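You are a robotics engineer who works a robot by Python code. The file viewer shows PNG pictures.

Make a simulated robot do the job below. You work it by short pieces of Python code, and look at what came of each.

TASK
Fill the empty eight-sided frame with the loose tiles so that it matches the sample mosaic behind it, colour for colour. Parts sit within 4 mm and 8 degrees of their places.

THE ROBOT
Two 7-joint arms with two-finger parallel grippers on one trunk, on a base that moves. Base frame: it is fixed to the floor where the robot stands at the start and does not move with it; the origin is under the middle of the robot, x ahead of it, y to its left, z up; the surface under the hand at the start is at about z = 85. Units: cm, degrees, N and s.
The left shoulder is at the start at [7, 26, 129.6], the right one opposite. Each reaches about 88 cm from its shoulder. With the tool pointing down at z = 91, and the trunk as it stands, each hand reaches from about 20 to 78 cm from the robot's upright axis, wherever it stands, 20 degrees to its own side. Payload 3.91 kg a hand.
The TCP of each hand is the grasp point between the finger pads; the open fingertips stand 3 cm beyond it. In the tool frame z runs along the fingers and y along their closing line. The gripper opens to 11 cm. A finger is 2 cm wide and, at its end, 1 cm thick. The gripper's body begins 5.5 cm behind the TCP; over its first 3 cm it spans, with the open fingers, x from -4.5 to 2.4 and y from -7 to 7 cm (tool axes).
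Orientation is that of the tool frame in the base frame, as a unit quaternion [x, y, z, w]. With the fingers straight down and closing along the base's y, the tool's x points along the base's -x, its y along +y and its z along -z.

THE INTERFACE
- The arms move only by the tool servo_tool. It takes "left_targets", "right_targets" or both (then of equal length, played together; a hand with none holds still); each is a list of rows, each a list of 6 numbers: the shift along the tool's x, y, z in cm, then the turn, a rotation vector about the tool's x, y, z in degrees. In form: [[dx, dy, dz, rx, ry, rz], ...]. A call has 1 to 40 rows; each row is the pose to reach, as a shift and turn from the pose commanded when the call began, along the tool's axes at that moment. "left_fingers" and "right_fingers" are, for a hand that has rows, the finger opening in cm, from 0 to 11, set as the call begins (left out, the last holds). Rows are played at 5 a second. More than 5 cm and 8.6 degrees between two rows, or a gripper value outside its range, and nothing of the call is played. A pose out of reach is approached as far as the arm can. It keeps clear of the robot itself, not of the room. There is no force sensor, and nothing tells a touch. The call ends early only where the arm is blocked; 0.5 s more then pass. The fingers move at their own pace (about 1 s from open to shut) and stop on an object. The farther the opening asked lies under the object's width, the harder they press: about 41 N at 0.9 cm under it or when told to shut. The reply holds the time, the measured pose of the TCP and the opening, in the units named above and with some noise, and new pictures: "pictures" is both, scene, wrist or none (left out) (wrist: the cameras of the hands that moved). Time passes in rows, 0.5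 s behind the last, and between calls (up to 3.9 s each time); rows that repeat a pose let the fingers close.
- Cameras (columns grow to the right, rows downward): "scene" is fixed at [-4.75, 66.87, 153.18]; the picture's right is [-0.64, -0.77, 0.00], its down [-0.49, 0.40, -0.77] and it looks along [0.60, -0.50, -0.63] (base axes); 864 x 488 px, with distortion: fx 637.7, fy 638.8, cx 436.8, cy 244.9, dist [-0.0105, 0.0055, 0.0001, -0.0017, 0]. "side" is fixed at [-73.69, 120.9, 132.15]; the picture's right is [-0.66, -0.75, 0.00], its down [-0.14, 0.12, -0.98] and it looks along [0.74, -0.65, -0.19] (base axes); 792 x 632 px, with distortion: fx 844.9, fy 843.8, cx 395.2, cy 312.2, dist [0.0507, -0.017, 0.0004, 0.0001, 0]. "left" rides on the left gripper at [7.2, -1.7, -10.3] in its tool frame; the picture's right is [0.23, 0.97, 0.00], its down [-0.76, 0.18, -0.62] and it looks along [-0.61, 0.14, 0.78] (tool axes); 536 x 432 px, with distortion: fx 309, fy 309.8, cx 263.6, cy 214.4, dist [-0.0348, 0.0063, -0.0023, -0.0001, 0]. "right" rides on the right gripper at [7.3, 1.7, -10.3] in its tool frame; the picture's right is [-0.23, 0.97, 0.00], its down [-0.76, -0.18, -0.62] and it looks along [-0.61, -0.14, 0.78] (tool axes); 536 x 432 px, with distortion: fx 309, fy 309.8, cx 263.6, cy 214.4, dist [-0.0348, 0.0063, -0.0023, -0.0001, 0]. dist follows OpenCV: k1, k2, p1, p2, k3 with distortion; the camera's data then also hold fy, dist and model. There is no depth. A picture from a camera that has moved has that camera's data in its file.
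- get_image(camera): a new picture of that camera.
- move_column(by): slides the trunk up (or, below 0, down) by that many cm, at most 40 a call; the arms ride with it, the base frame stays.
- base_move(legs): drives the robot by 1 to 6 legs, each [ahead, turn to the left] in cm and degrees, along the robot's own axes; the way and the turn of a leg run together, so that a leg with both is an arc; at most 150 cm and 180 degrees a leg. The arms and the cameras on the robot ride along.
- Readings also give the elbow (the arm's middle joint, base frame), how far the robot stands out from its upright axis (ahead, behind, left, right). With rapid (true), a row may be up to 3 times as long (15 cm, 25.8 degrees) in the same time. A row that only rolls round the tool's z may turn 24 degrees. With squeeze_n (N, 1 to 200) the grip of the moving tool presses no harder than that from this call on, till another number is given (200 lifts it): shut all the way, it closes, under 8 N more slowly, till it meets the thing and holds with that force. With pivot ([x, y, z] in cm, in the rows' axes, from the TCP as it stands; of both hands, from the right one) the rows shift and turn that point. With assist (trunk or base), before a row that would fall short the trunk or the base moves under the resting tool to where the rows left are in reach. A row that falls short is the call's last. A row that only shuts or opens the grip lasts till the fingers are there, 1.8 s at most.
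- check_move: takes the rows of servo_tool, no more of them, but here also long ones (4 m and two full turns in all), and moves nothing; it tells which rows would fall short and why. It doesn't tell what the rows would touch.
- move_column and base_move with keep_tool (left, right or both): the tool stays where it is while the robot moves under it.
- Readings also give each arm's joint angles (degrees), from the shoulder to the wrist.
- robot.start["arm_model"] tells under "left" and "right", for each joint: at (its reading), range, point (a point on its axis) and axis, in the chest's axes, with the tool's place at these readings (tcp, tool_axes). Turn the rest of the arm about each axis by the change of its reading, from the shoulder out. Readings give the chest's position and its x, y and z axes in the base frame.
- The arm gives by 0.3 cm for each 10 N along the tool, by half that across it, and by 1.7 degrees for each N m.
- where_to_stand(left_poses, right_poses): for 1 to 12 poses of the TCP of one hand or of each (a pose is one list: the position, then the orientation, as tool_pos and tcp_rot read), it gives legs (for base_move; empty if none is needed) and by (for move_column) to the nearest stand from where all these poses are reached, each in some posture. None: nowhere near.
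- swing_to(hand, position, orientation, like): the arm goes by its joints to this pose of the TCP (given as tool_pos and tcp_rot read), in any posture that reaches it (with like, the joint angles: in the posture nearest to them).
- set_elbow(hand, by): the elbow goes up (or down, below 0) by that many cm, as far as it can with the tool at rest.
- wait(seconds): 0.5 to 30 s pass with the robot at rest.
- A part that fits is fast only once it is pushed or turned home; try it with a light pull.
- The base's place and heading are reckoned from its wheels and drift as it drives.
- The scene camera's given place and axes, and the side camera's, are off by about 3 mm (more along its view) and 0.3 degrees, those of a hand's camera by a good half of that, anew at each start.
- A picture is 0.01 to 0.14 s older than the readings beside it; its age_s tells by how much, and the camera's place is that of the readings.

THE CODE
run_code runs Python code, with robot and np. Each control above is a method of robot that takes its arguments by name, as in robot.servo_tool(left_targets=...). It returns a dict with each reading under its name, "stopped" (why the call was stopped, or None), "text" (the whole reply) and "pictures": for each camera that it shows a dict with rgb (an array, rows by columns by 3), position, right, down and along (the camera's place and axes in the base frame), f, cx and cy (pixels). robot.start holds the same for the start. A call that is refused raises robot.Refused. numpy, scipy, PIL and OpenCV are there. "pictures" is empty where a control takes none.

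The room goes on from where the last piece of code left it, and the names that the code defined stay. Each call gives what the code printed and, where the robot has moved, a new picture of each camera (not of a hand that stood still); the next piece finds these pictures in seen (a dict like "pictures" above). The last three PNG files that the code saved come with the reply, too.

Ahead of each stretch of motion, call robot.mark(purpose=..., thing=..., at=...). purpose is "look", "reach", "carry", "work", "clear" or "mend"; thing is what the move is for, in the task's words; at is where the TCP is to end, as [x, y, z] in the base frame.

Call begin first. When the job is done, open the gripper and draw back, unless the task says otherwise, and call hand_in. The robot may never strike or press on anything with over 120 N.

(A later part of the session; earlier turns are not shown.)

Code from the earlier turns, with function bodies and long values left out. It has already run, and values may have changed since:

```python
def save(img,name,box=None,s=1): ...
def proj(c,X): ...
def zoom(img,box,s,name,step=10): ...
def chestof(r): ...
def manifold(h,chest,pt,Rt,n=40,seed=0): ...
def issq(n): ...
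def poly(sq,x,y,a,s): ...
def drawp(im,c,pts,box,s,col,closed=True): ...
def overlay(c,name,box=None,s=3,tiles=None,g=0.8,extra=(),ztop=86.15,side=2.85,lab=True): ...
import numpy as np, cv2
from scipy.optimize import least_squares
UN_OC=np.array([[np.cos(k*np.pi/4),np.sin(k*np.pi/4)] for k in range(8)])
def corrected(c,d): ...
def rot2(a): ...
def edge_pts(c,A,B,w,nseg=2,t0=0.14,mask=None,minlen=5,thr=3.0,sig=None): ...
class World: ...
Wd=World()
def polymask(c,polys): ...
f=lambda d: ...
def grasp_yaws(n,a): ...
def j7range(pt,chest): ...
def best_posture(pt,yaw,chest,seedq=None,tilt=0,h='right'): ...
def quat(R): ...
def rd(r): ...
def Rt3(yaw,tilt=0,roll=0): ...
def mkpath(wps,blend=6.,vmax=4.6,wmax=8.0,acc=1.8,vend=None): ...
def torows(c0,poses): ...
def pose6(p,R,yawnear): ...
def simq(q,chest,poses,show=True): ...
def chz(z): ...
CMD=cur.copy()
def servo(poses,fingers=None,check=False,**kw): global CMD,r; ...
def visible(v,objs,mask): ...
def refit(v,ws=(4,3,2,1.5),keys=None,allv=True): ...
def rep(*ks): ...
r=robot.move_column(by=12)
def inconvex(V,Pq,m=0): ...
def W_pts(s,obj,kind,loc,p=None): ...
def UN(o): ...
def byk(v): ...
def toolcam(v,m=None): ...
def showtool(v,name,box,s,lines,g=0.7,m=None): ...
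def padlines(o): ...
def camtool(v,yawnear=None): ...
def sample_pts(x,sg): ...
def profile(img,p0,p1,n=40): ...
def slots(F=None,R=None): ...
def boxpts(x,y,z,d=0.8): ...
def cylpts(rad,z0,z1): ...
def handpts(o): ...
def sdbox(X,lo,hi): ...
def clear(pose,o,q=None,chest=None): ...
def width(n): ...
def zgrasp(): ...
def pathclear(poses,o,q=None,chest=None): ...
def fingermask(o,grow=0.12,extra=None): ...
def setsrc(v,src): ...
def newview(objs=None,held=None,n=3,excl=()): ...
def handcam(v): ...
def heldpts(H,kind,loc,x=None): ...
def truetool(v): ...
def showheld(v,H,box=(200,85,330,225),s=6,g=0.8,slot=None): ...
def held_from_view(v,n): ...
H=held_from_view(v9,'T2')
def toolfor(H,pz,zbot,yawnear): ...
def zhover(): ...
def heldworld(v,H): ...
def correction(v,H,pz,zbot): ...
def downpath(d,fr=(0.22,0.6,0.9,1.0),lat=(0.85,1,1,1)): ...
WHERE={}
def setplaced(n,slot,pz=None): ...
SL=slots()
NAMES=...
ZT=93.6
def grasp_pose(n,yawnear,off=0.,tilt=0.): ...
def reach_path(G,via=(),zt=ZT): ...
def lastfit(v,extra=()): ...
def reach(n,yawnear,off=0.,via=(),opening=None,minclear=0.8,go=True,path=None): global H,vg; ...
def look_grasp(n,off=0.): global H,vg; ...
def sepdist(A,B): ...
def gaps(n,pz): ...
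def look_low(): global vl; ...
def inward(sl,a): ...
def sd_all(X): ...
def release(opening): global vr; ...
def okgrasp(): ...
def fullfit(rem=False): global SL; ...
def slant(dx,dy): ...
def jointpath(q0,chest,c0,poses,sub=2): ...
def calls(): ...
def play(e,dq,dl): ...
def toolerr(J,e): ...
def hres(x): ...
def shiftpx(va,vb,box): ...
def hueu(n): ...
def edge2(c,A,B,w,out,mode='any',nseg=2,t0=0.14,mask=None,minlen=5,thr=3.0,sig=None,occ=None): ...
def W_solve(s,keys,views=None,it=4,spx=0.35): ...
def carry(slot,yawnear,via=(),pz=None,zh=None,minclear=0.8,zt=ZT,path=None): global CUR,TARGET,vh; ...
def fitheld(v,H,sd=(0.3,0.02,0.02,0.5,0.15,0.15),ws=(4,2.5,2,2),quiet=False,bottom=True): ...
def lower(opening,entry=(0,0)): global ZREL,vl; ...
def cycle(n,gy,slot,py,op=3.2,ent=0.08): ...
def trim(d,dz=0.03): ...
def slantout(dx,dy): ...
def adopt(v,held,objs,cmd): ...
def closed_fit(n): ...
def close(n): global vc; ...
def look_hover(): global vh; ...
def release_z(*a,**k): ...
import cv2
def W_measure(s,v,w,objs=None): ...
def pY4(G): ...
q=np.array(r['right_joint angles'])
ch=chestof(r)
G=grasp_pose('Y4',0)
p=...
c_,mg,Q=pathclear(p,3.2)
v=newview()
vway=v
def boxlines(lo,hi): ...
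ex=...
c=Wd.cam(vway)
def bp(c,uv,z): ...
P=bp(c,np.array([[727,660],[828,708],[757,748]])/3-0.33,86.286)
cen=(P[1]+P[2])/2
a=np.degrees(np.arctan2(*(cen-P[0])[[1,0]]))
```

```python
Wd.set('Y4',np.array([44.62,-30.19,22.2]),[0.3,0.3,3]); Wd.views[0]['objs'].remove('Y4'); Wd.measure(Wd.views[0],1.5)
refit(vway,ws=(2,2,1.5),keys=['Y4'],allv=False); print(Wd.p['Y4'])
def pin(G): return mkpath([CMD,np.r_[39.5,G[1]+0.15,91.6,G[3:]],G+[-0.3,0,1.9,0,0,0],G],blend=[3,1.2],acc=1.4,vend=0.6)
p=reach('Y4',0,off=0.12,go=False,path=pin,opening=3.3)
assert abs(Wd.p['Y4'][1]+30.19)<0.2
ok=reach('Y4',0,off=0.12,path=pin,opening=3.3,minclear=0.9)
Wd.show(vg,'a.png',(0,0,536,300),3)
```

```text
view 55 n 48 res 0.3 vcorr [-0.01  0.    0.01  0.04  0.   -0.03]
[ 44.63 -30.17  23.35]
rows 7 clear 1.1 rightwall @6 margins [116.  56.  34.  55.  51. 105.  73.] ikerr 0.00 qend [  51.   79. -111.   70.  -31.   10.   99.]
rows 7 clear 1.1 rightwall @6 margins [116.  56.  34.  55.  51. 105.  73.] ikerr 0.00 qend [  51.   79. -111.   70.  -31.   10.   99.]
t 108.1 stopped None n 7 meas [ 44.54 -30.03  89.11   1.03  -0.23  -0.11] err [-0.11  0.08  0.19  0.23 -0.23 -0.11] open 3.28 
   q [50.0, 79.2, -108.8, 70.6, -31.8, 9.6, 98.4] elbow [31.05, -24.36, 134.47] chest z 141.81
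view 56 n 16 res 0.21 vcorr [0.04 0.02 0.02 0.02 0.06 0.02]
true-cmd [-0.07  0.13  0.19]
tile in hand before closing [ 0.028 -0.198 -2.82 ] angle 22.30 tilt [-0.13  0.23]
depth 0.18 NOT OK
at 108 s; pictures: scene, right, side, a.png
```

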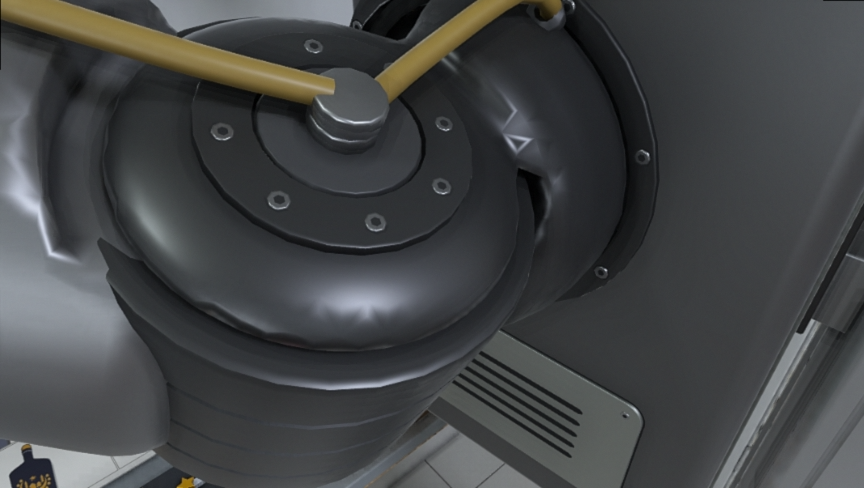

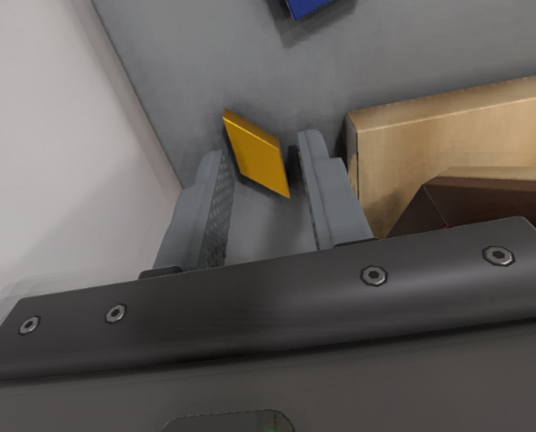

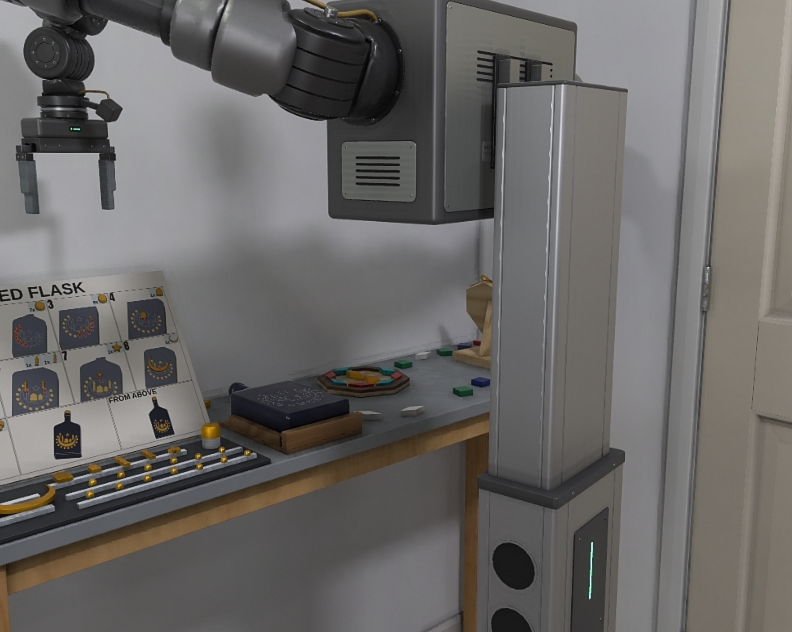

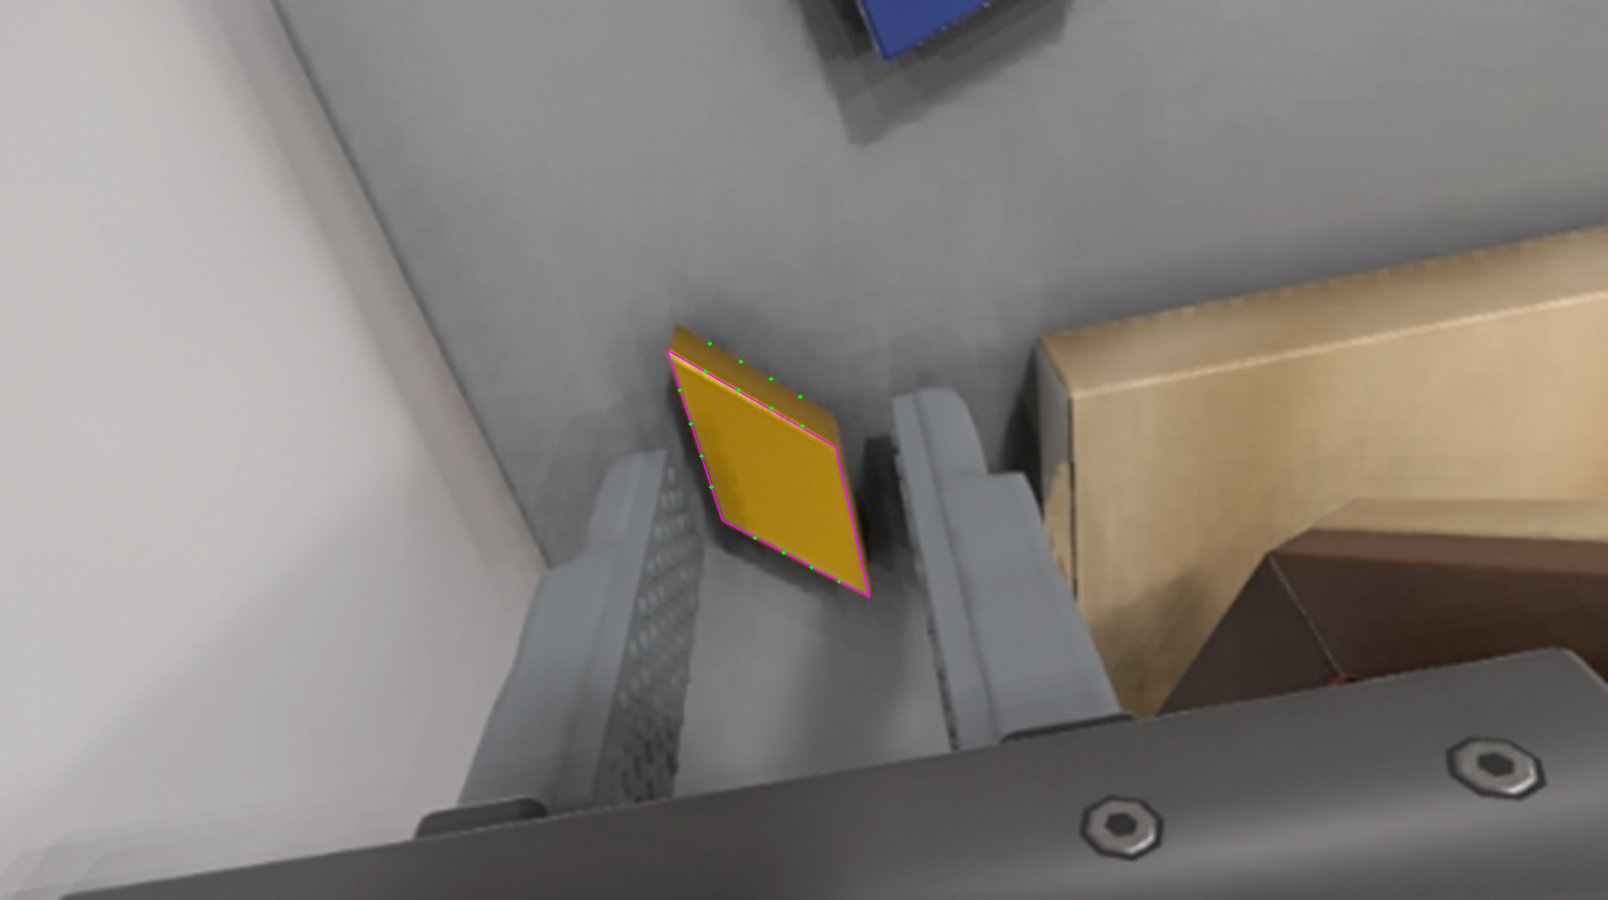

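```python
servo([CMD+[0,-0.06,-0.16,0,0,0]]*2)
ok=look_grasp('Y4')
assert okgrasp()
close('Y4')
save(showheld(vc,H,s=5),'b.png')
def pout(hv): return mkpath([CMD,CMD+[-0.2,0,1.9,0,0,0],np.r_[39.5,-29.9,91.6,CMD[3:]],[35.8,-27,92.6,CMD[3]+1,0,0],[35.8,-12,ZT,CMD[3]+12,0,0],np.r_[hv[:2],ZT+0.5,hv[3:]],hv],blend=[1.2,2,2.5,6,1.2],acc=1.5,vend=0.4)
hv=toolfor(H,SL['s6'][1],zhover(),70); print(hv); p=pout(hv); pathclear(p,2.0); print(robot.check_move(right_targets=torows(CMD,p))['text'][:300])
```

```text
t 108.6 stopped None n 2 meas [ 44.69 -30.06  88.86   1.03  -0.23  -0.11] err [ 0.04  0.11  0.1   0.23 -0.23 -0.11] open 3.28 
   q [49.8, 78.9, -108.8, 70.1, -31.5, 9.8, 98.4] elbow [31.04, -24.84, 134.77] chest z 141.8
view 57 n 16 res 0.2 vcorr [ 0.01 -0.01 -0.03  0.05  0.03  0.04]
true-cmd [0.01 0.13 0.11]
tile in hand before closing [-0.05  -0.141 -2.577] angle 22.39 tilt [-0.12  0.2 ]
depth 0.42 OK
t 109.4 stopped None n 1 meas [ 44.7  -30.08  88.84   1.15  -0.23   0.  ] err [ 0.05  0.09  0.08  0.34 -0.23  0.  ] open 1.97 
   q [49.7, 78.8, -108.8, 70.0, -31.5, 9.8, 98.4] elbow [31.21, -24.34, 134.1] chest z 141.81
settle while closing [0. 0. 0.] n 0 ['F']
mu [-0.05   0.012 -2.577 22.5    0.     0.198]
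held [-0.074  0.027 -2.582 22.284 -0.045  0.146] n 22 rms 0.57
[56.4  11.63 91.21 70.    0.    0.  ]
rows 21 clear 1.1 rightwall @0 margins [101.  55.  37.  27.  19.  88.  65.] ikerr 0.00 qend [  66.   42. -103.   92.  -62.  -18.   79.]
every row is in reach
at 109 s; pictures: scene, right, side, b.png
```

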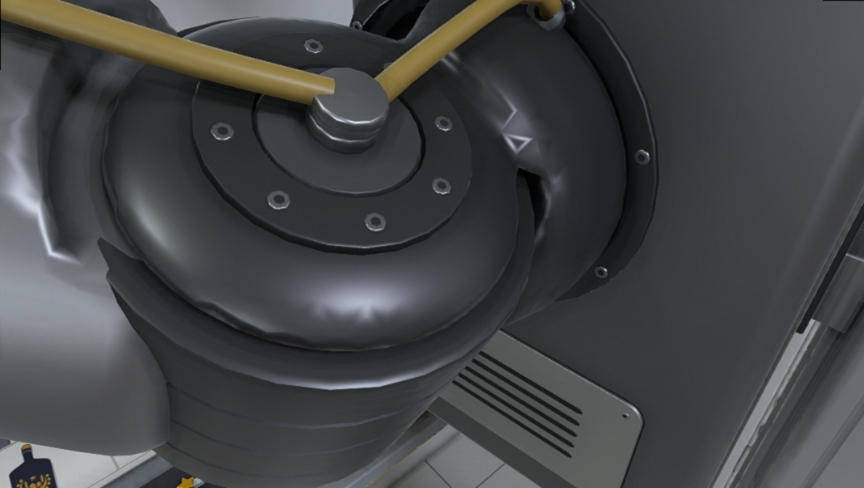

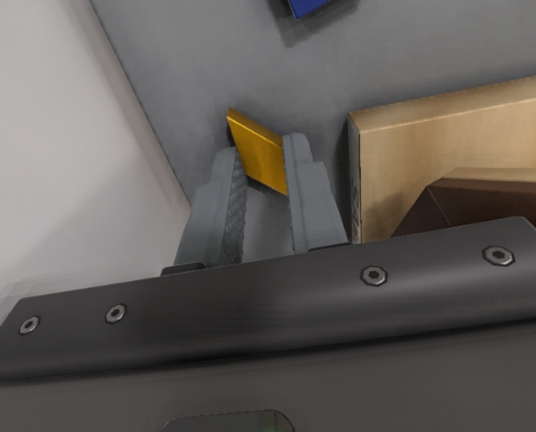

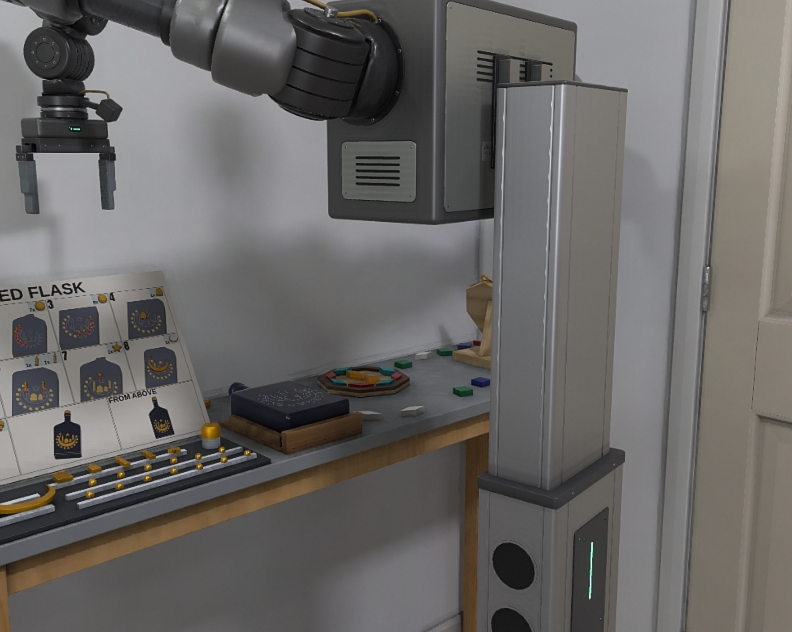

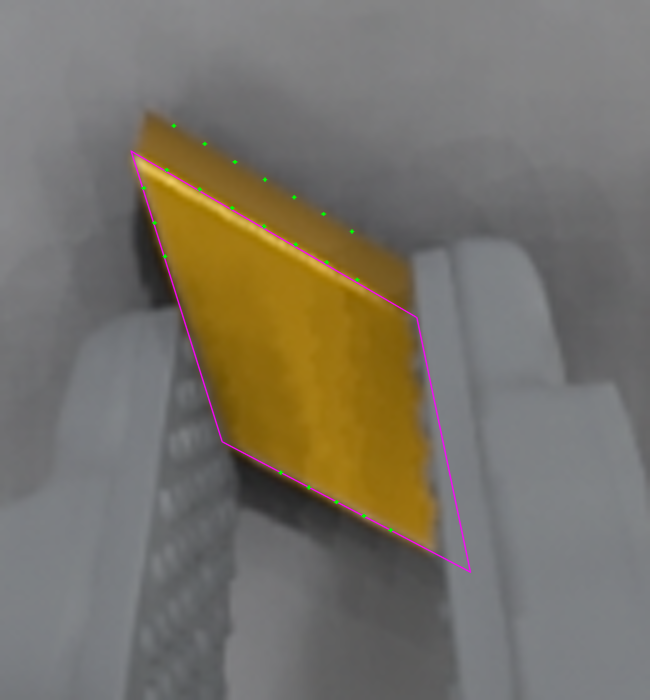

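```python
cl=[clear(a,2.0) for a in p]; print([(round(a,1),b) for a,b in cl])
assert min(a for a,b in cl if b=='sample')>1.2
carry('s6',70,path=pout)
assert np.abs(H['x1']-H['x0'])[:3].max()<0.08
d=lower(3.2,-inward('s6',0.04))
```

```text
[(np.float64(1.1), 'rightwall'), (np.float64(1.2), 'rightwall'), (np.float64(1.7), 'rightwall'), (np.float64(4.0), 'sample'), (np.float64(2.9), 'sample'), (np.float64(2.8), 'sample'), (np.float64(3.5), 'sample'), (np.float64(3.5), 'sample'), (np.float64(5.2), 'sample'), (np.float64(7.4), 'sample'), (np.float64(8.6), 'sample'), (np.float64(11.1), 'sample'), (np.float64(13.4), 'sample'), (np.float64(13.2), 'backwall'), (np.float64(11.5), 'backwall'), (np.float64(10.1), 'backwall'), (np.float64(9.0), 'backwall'), (np.float64(8.5), 'backwall'), (np.float64(8.5), 'backwall'), (np.float64(8.5), 'backwall'), (np.float64(8.5), 'backwall')]
rows 21 clear 1.1 rightwall @0 margins [101.  55.  37.  27.  19.  88.  65.] ikerr 0.00 qend [  66.   42. -103.   92.  -61.  -18.   78.]
t 113.9 stopped None n 21 meas [56.71 11.57 91.22 70.05  0.09 -0.07] err [ 0.22  0.03  0.05  0.15  0.09 -0.07] open 1.96 
   q [67.5, 41.6, -104.9, 91.8, -60.3, -17.5, 79.0] elbow [48.88, -7.26, 129.54] chest z 141.87
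view 59 n 110 res 0.26 vcorr [ 0.12 -0.07 -0.05 -0.08  0.1   0.12]
held [-0.082  0.042 -2.593 22.802 -0.023  0.213] n 22 rms 0.85
in-hand change [-0.009  0.015 -0.011  0.518]
true-cmd [0.06 0.05 0.05]
tile [56.476 11.534 87.513 92.553] tilt [0.23 0.1 ] -> d [-0.126  0.035 -1.482 -0.273]
drop 0.50
tile [56.476 11.534 87.513 92.553] tilt [0.23 0.1 ] -> d [-0.126  0.035 -0.98  -0.273]
ff [ 0.01  0.   -0.97 -0.26] vs seen [-0.13  0.04 -0.98 -0.27]
t 115.1 stopped None n 5 meas [56.58 11.6  90.23 70.05  0.09 -0.07] err [ 0.08  0.06  0.02  0.41  0.09 -0.07] open 1.96 
   q [66.3, 41.1, -105.1, 90.3, -59.1, -17.7, 78.0] elbow [48.55, -6.88, 128.9] chest z 141.87
view 60 n 106 res 0.26 vcorr [ 0.07 -0.12 -0.03 -0.07  0.1   0.13]
true-cmd [-0.05  0.02 -0.02]
tile [56.375 11.503 86.477 92.513] tilt [0.2  0.12] -> d [-0.025  0.067  0.056 -0.233]
gaps {'o6': np.float64(0.142), 's0': np.float64(0.252), 's4': np.float64(0.23), 'wall': [2.182, 2.208]}
at 115 s; pictures: scene, right, side, a.png, b.png
```

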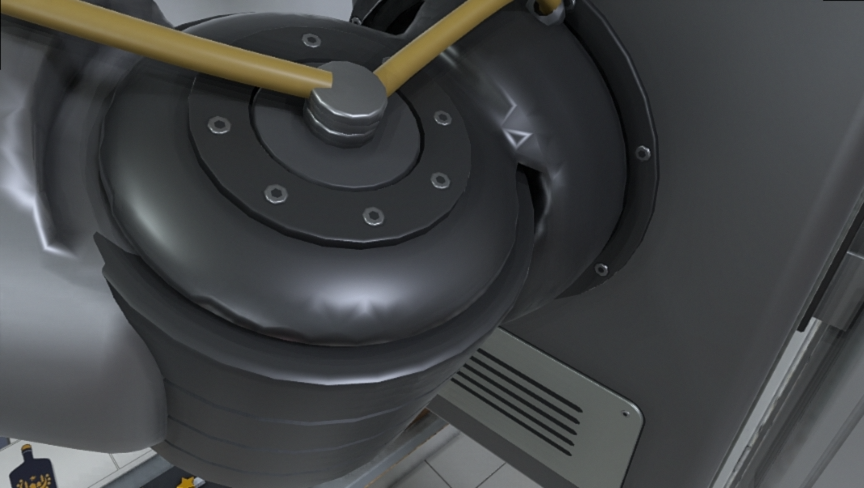

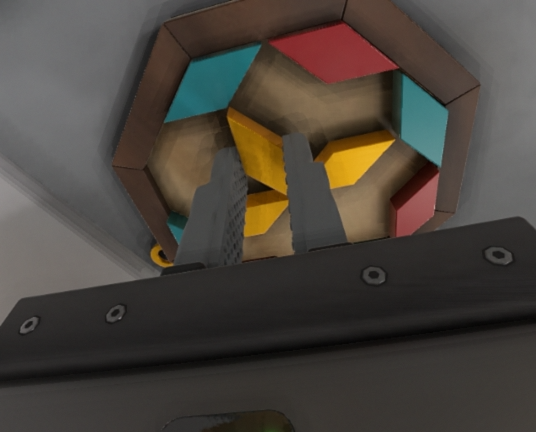

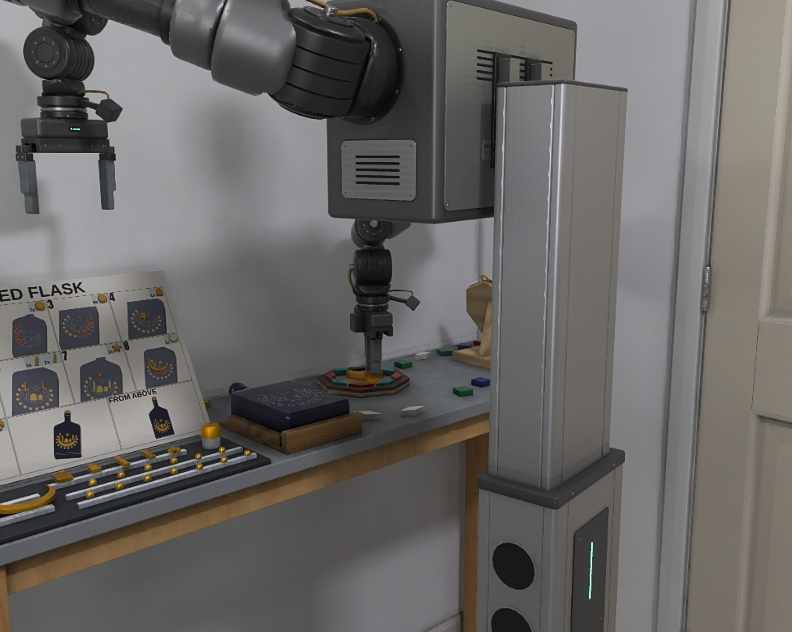

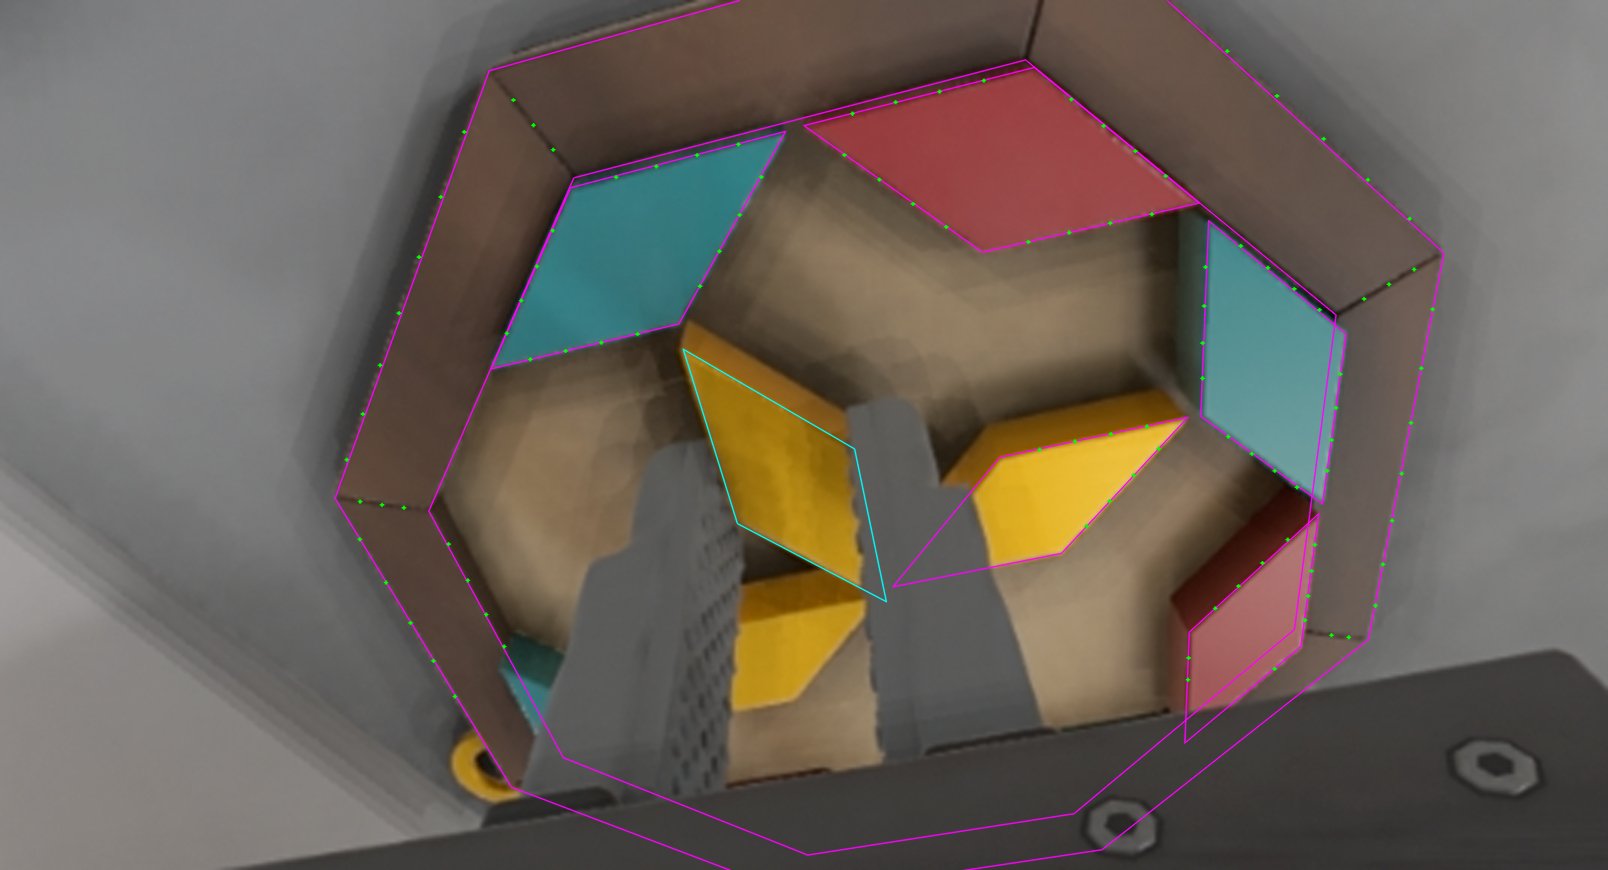

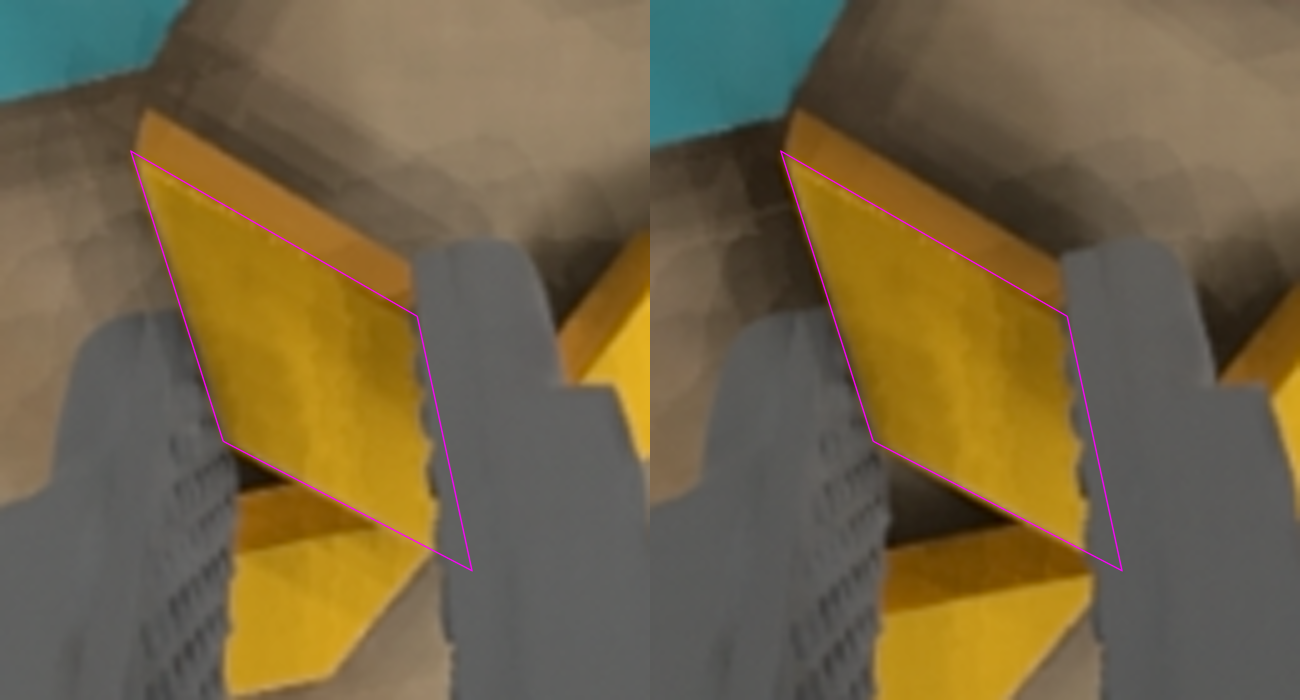

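```python
ZREL=release_z(H,TARGET,CMD[3],2.6); print(ZREL-Wd.p['fz'][1]); assert ZREL-Wd.p['fz'][1]<0.1
d=correction(vl,H,TARGET,ZREL)
servo([CMD+d*[.8,.8,.55,.8,0,0],CMD+d*[.8,.8,1,.8,0,0],CMD+d*[.8,.8,1,.8,0,0]]); d=look_low()
```

```text
0.04999999999999716
tile [56.375 11.503 86.477 92.513] tilt [0.2  0.12] -> d [-0.025  0.067 -0.397 -0.233]
t 115.8 stopped None n 3 meas [56.51 11.85 89.86 69.48  0.03 -0.16] err [ 0.03  0.26  0.05  0.03  0.03 -0.16] open 1.96 
   q [65.8, 40.7, -105.0, 89.6, -58.7, -17.8, 78.1] elbow [48.75, -6.7, 128.62] chest z 141.87
view 61 n 103 res 0.26 vcorr [-0.01 -0.16 -0.01 -0.08  0.06  0.06]
true-cmd [-0.04  0.16 -0.03]
tile [56.367 11.699 86.064 92.037] tilt [0.23 0.11] -> d [-0.017 -0.129  0.016  0.243]
gaps {'o6': np.float64(0.315), 's0': np.float64(0.101), 's4': np.float64(0.123), 'wall': [2.372, 2.38]}
at 116 s; pictures: scene, right, side, a.png, b.png
```

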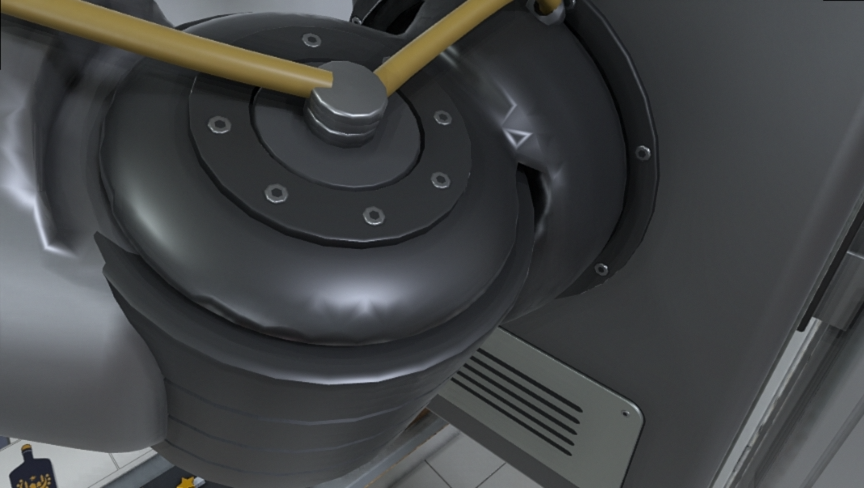

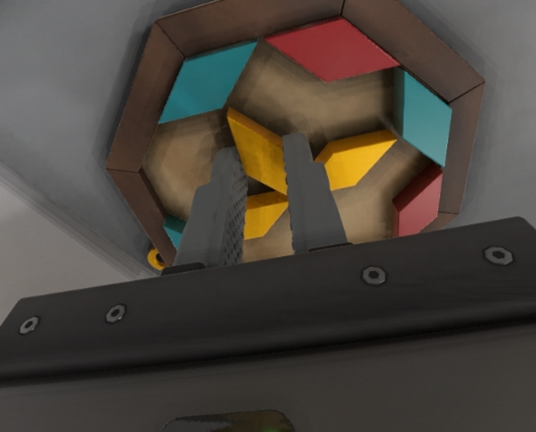

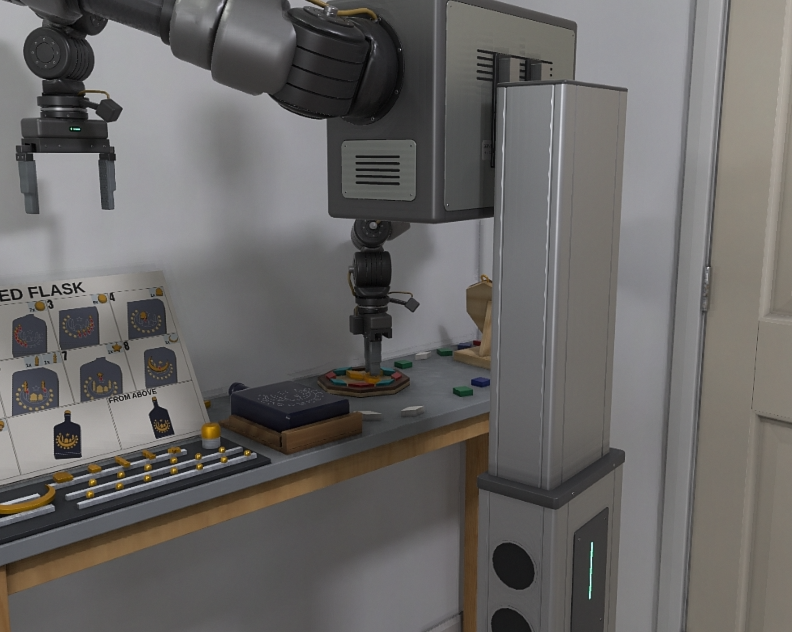

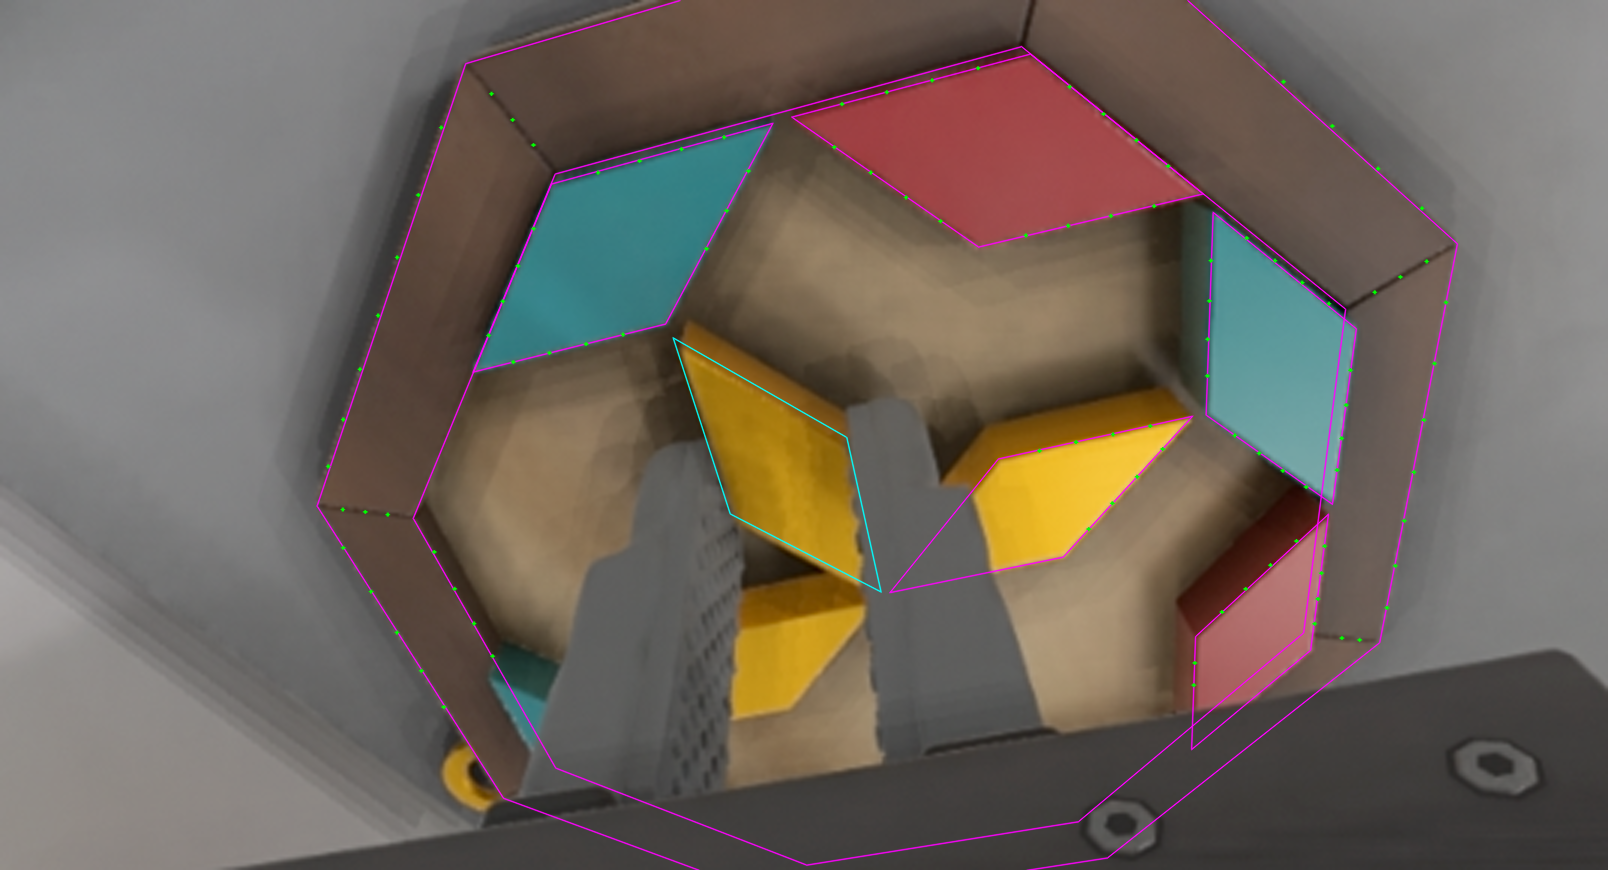

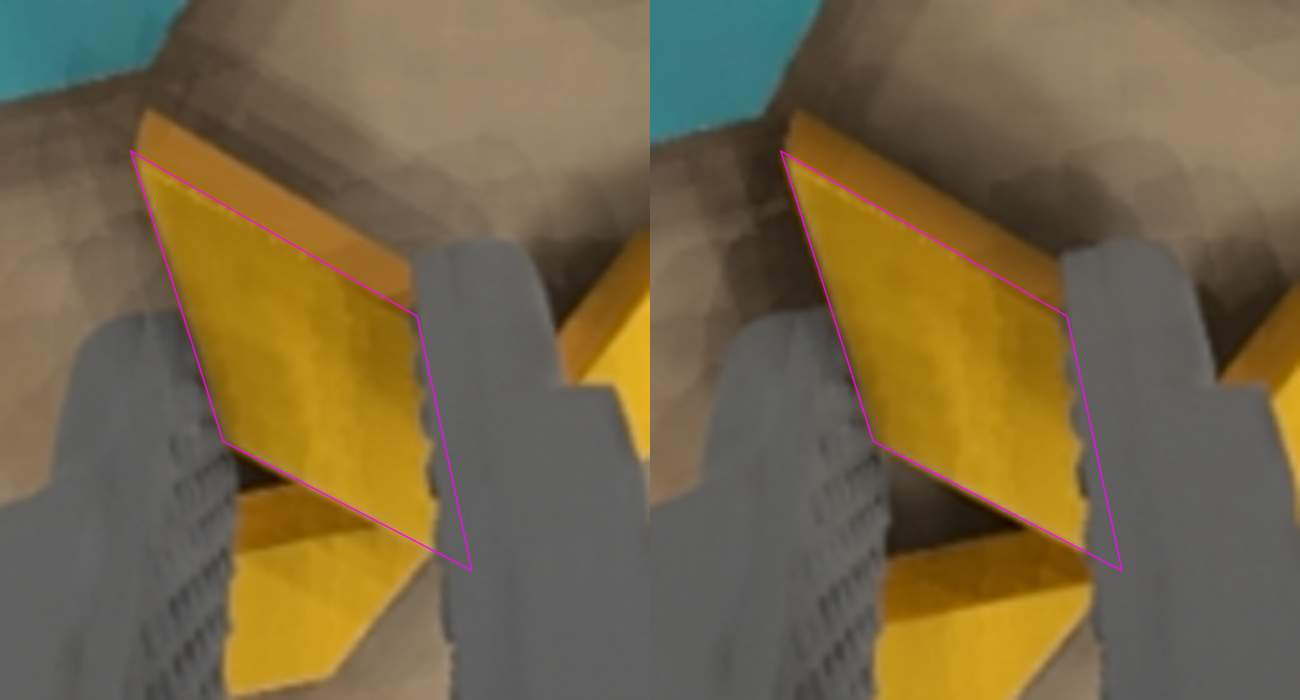

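```python
release(2.6); fullfit()
```

```text
t 116.4 stopped None n 1 meas [56.54 11.78 89.82 69.48  0.06 -0.32] err [ 0.06  0.19  0.01  0.03  0.06 -0.32] open 2.56 
   q [65.8, 40.7, -105.0, 89.5, -58.7, -17.7, 78.0] elbow [48.75, -6.7, 128.62] chest z 141.87
view 62 n 111 res 0.32 vcorr [ 0.01 -0.16 -0.01 -0.09  0.05  0.  ]
placed Y4f s6 moved at release [ 0.019 -0.006 -0.498] off slot [ 0.036  0.123 -0.74 ] {'o6': np.float64(0.307), 's0': np.float64(0.065), 's4': np.float64(0.164), 'wall': [2.367, 2.373]}
F [56.286 14.351  2.259] [0.015 0.014 0.042]
fr [7.905 9.458] [0.006 0.007]
fz [86.653 86.003] [0.106 0.106]
zt [85.139] [0.106]
h [1.127] [0.003]
s [2.882 2.887] [0.004 0.002]
m_right [-0.002  0.185  0.437 -0.125 -0.002  0.204] [0.014 0.067 0.082 0.023 0.031 0.035]
   o4 T2f [0.044 0.072 0.01 ] {'o5': np.float64(0.244), 'o3': np.float64(0.144), 's4': np.float64(0.185), 'wall': [0.065, 0.119]}
   o6 T4f [-0.019  0.007 -0.153] {'o5': np.float64(0.175), 's6': np.float64(0.303), 'wall': [0.047, 0.056]}
   o2 T3f [0.005 0.008 0.107] {'o1': np.float64(0.186), 'o3': np.float64(0.159), 'wall': [0.035, 0.043]}
   o0 T1f [ 0.022 -0.015  0.009] {'o1': np.float64(0.182), 's0': np.float64(0.201), 'wall': [0.022, 0.035]}
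   o1 R2f [ 0.009 -0.01  -0.136] {'o2': np.float64(0.186), 'o0': np.float64(0.182), 'wall': [0.043, 0.048]}
   o5 R1f [-0.017  0.005 -0.145] {'o4': np.float64(0.244), 'o6': np.float64(0.175), 'wall': [0.034, 0.041]}
   o3 R3f [0.039 0.009 0.495] {'o4': np.float64(0.144), 'o2': np.float64(0.159), 'wall': [0.036, 0.078]}
   s0 Y3f [0.012 0.053 0.097] {'o0': np.float64(0.201), 's4': np.float64(0.116), 's6': np.float64(0.067), 'wall': [2.222, 2.265]}
   s4 Y2f [0.035 0.006 0.285] {'o4': np.float64(0.185), 's0': np.float64(0.116), 's6': np.float64(0.162), 'wall': [2.286, 2.292]}
   s6 Y4f [ 0.044  0.144 -0.704] {'o6': np.float64(0.303), 's0': np.float64(0.067), 's4': np.float64(0.162), 'wall': [2.382, 2.394]}
at 116 s; pictures: scene, right, side, c.png
```

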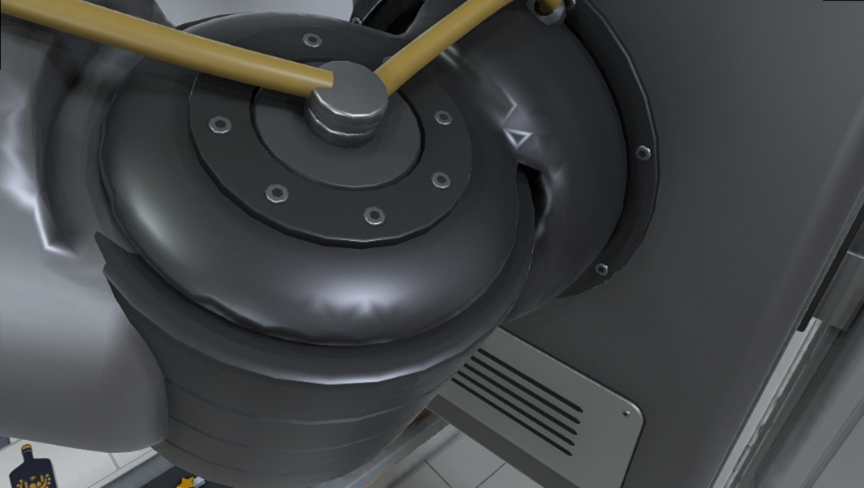

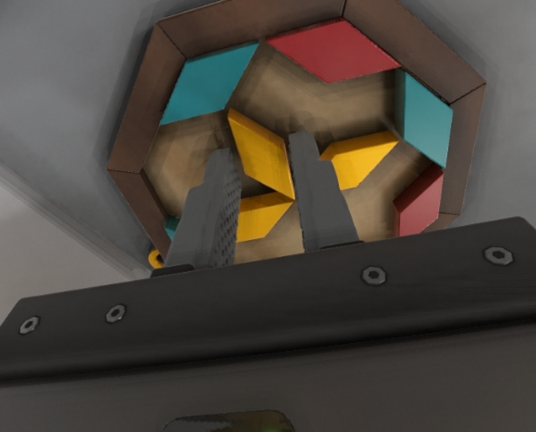

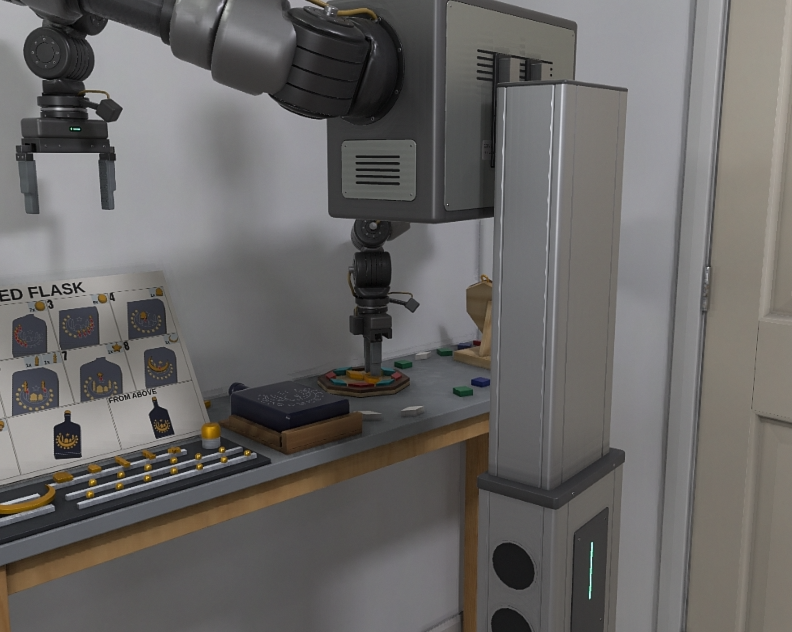

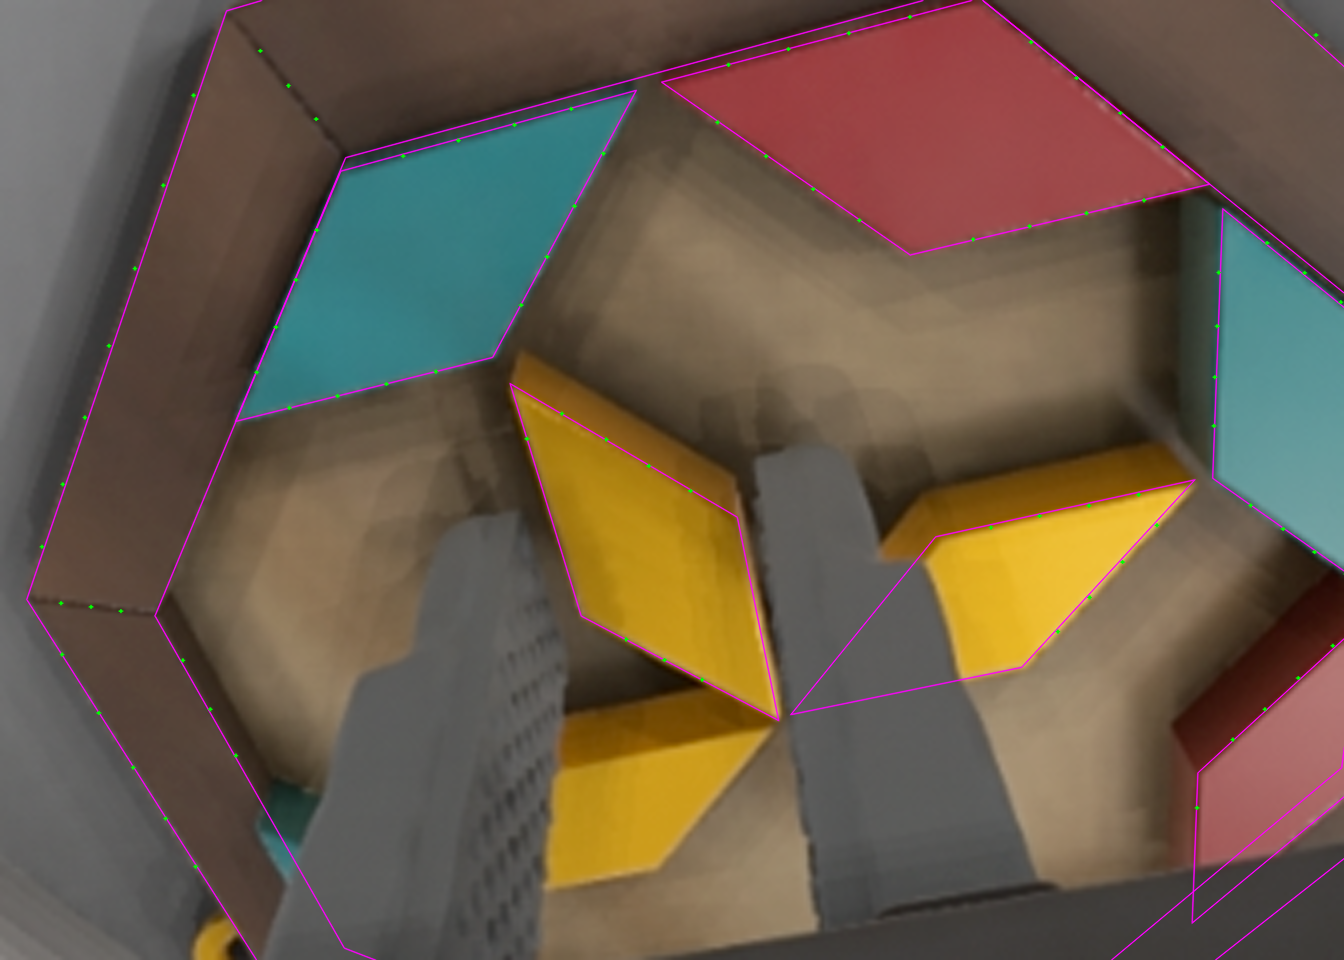

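```python
def edges_of(P):
    E=np.roll(P,-1,0)-P; N=np.c_[E[:,1],-E[:,0]]; N/=np.linalg.norm(N,axis=1,keepdims=True); return N,(P+np.roll(P,-1,0))/2
def sides(sl,pz,me=None):
    """for each side of the tile at pz: outward normal, neighbour, gaps at its two ends"""
    sq=sl[0]=='q'; P=poly(sq,*pz,Wd.p['s'][0 if sq else 1]); N,M=edges_of(P); out=[]
    V=Wd.pts('F','it',UN_OC)[:,:2]; NV,MV=edges_of(V)
    for i in range(4):
        best=None; ends=P[[i,(i+1)%4]]
        for s2,o in WHERE.items():
            if s2==sl: continue
            Q=Wd.pts(o,'t',UN(o))[:,:2]; NQ,MQ=edges_of(Q)
            for j in range(4):
                if NQ[j]@N[i]<-0.98 and np.linalg.norm(MQ[j]-M[i])<0.9: best=(s2,(ends-MQ[j])@NQ[j])
        for j in range(8):
            g=-(ends-MV[j])@NV[j]
            if NV[j]@N[i]>0.98 and g.mean()<0.6: best=('wall',g)
        out.append((N[i],)+(best or (None,None)))
    return out
def showsides(sl,pz): print('   sides',[(s,np.round(g,2).tolist()) if s else None for _,s,g in sides(sl,pz)])
def aim(sl,fin=0.03,ent=0.2,maxshift=0.13):
    """entry pose and final pose: centred between two neighbours, eased up to a single one"""
    p0=SL[sl][1].copy(); S=sides(sl,p0); L=Wd.p['s'][1]
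    da=[np.degrees((g[0]-g[1])/L) for _,s,g in S if s]
    p0[2]-=0.7*np.mean(da) if da else 0; S=sides(sl,p0); A=[];bf=[];be=[]
    for i in(0,1):
        (n,s1,g1),(_,s2,g2)=S[i],S[i+2]; A.append(n)
        if s1 and s2: m=(g1.min()-g2.min())/2; bf.append(m); be.append(m)
        elif s1: bf.append(np.clip(g1.min()-fin,-1,maxshift)); be.append(min(0,g1.min()-ent))
        elif s2: bf.append(-np.clip(g2.min()-fin,-1,maxshift)); be.append(-min(0,g2.min()-ent))
        else: bf.append(0); be.append(0)
    f=p0+np.r_[np.linalg.solve(A,bf),0]; e=p0+np.r_[np.linalg.solve(A,be),0]
    return e,f
for sl in ['q%d'%k for k in range(8)]+['o7']:
    e,f=aim(sl); print(sl,'entry',(e-SL[sl][1]).round(2),'final',(f-SL[sl][1]).round(2)); showsides(sl,SL[sl][1]); showsides(sl,e); showsides(sl,f)
```

```text
q0 entry [-0.04  0.04  0.01] final [ 0.12 -0.02  0.01]
   sides [None, ('s0', [0.07, 0.06]), ('o0', [0.15, 0.15]), ('o1', [0.11, 0.12])]
   sides [None, ('s0', [0.09, 0.09]), ('o0', [0.2, 0.2]), ('o1', [0.09, 0.09])]
   sides [None, ('s0', [0.09, 0.09]), ('o0', [0.03, 0.03]), ('o1', [0.09, 0.09])]
q1 entry [-0.04 -0.1   0.01] final [0.05 0.13 0.01]
   sides [None, None, ('o1', [0.12, 0.13]), ('o2', [0.13, 0.12])]
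   sides [None, None, ('o1', [0.2, 0.21]), ('o2', [0.2, 0.2])]
   sides [None, None, ('o1', [0.03, 0.04]), ('o2', [0.04, 0.03])]
q2 entry [ 0.09 -0.12 -0.21] final [-0.01  0.1  -0.21]
   sides [None, None, ('o2', [0.13, 0.12]), ('o3', [0.11, 0.08])]
   sides [None, None, ('o2', [0.22, 0.2]), ('o3', [0.23, 0.2])]
   sides [None, None, ('o2', [0.05, 0.03]), ('o3', [0.07, 0.03])]
q3 entry [ 0.15  0.05 -0.18] final [-0.01 -0.02 -0.18]
   sides [('s4', [0.14, 0.13]), None, ('o3', [0.11, 0.09]), ('o4', [0.05, 0.05])]
   sides [('s4', [0.13, 0.1]), None, ('o3', [0.14, 0.11]), ('o4', [0.21, 0.2])]
   sides [('s4', [0.13, 0.1]), None, ('o3', [0.14, 0.1]), ('o4', [0.04, 0.03])]
q4 entry [ 0.09 -0.03 -0.04] final [-0.07  0.03 -0.04]
   sides [None, ('s4', [0.14, 0.13]), ('o4', [0.1, 0.1]), ('o5', [0.12, 0.12])]
   sides [None, ('s4', [0.14, 0.12]), ('o4', [0.2, 0.2]), ('o5', [0.12, 0.13])]
   sides [None, ('s4', [0.14, 0.12]), ('o4', [0.03, 0.03]), ('o5', [0.12, 0.13])]
q5 entry [-0.02  0.11  0.23] final [ 0.05 -0.05  0.23]
   sides [('s6', [0.19, 0.22]), None, ('o5', [0.13, 0.14]), ('o6', [0.1, 0.11])]
   sides [('s6', [0.16, 0.2]), None, ('o5', [0.15, 0.17]), ('o6', [0.2, 0.22])]
   sides [('s6', [0.15, 0.2]), None, ('o5', [0.15, 0.17]), ('o6', [0.03, 0.05])]
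q6 entry [0.11 0.06 0.3 ] final [-0.11 -0.05  0.3 ]
   sides [None, ('s6', [0.13, 0.16]), ('o6', [0.12, 0.13]), None]
   sides [None, ('s6', [0.2, 0.25]), ('o6', [0.2, 0.22]), None]
   sides [None, ('s6', [0.03, 0.08]), ('o6', [0.03, 0.05]), None]
q7 entry [-0.04 -0.06 -0.04] final [ 0.04  0.16 -0.04]
   sides [('s0', [0.17, 0.16]), None, None, ('o0', [0.13, 0.13])]
   sides [('s0', [0.21, 0.2]), None, None, ('o0', [0.2, 0.2])]
   sides [('s0', [0.04, 0.03]), None, None, ('o0', [0.03, 0.03])]
o7 entry [-0.12  0.11  0.  ] final [ 0.01 -0.01  0.  ]
   sides [None, None, ('wall', [0.05, 0.05]), ('wall', [0.05, 0.05])]
   sides [None, None, ('wall', [0.2, 0.2]), ('wall', [0.2, 0.2])]
   sides [None, None, ('wall', [0.03, 0.03]), ('wall', [0.03, 0.03])]
at 116 s; pictures: none, as the robot has not moved
```

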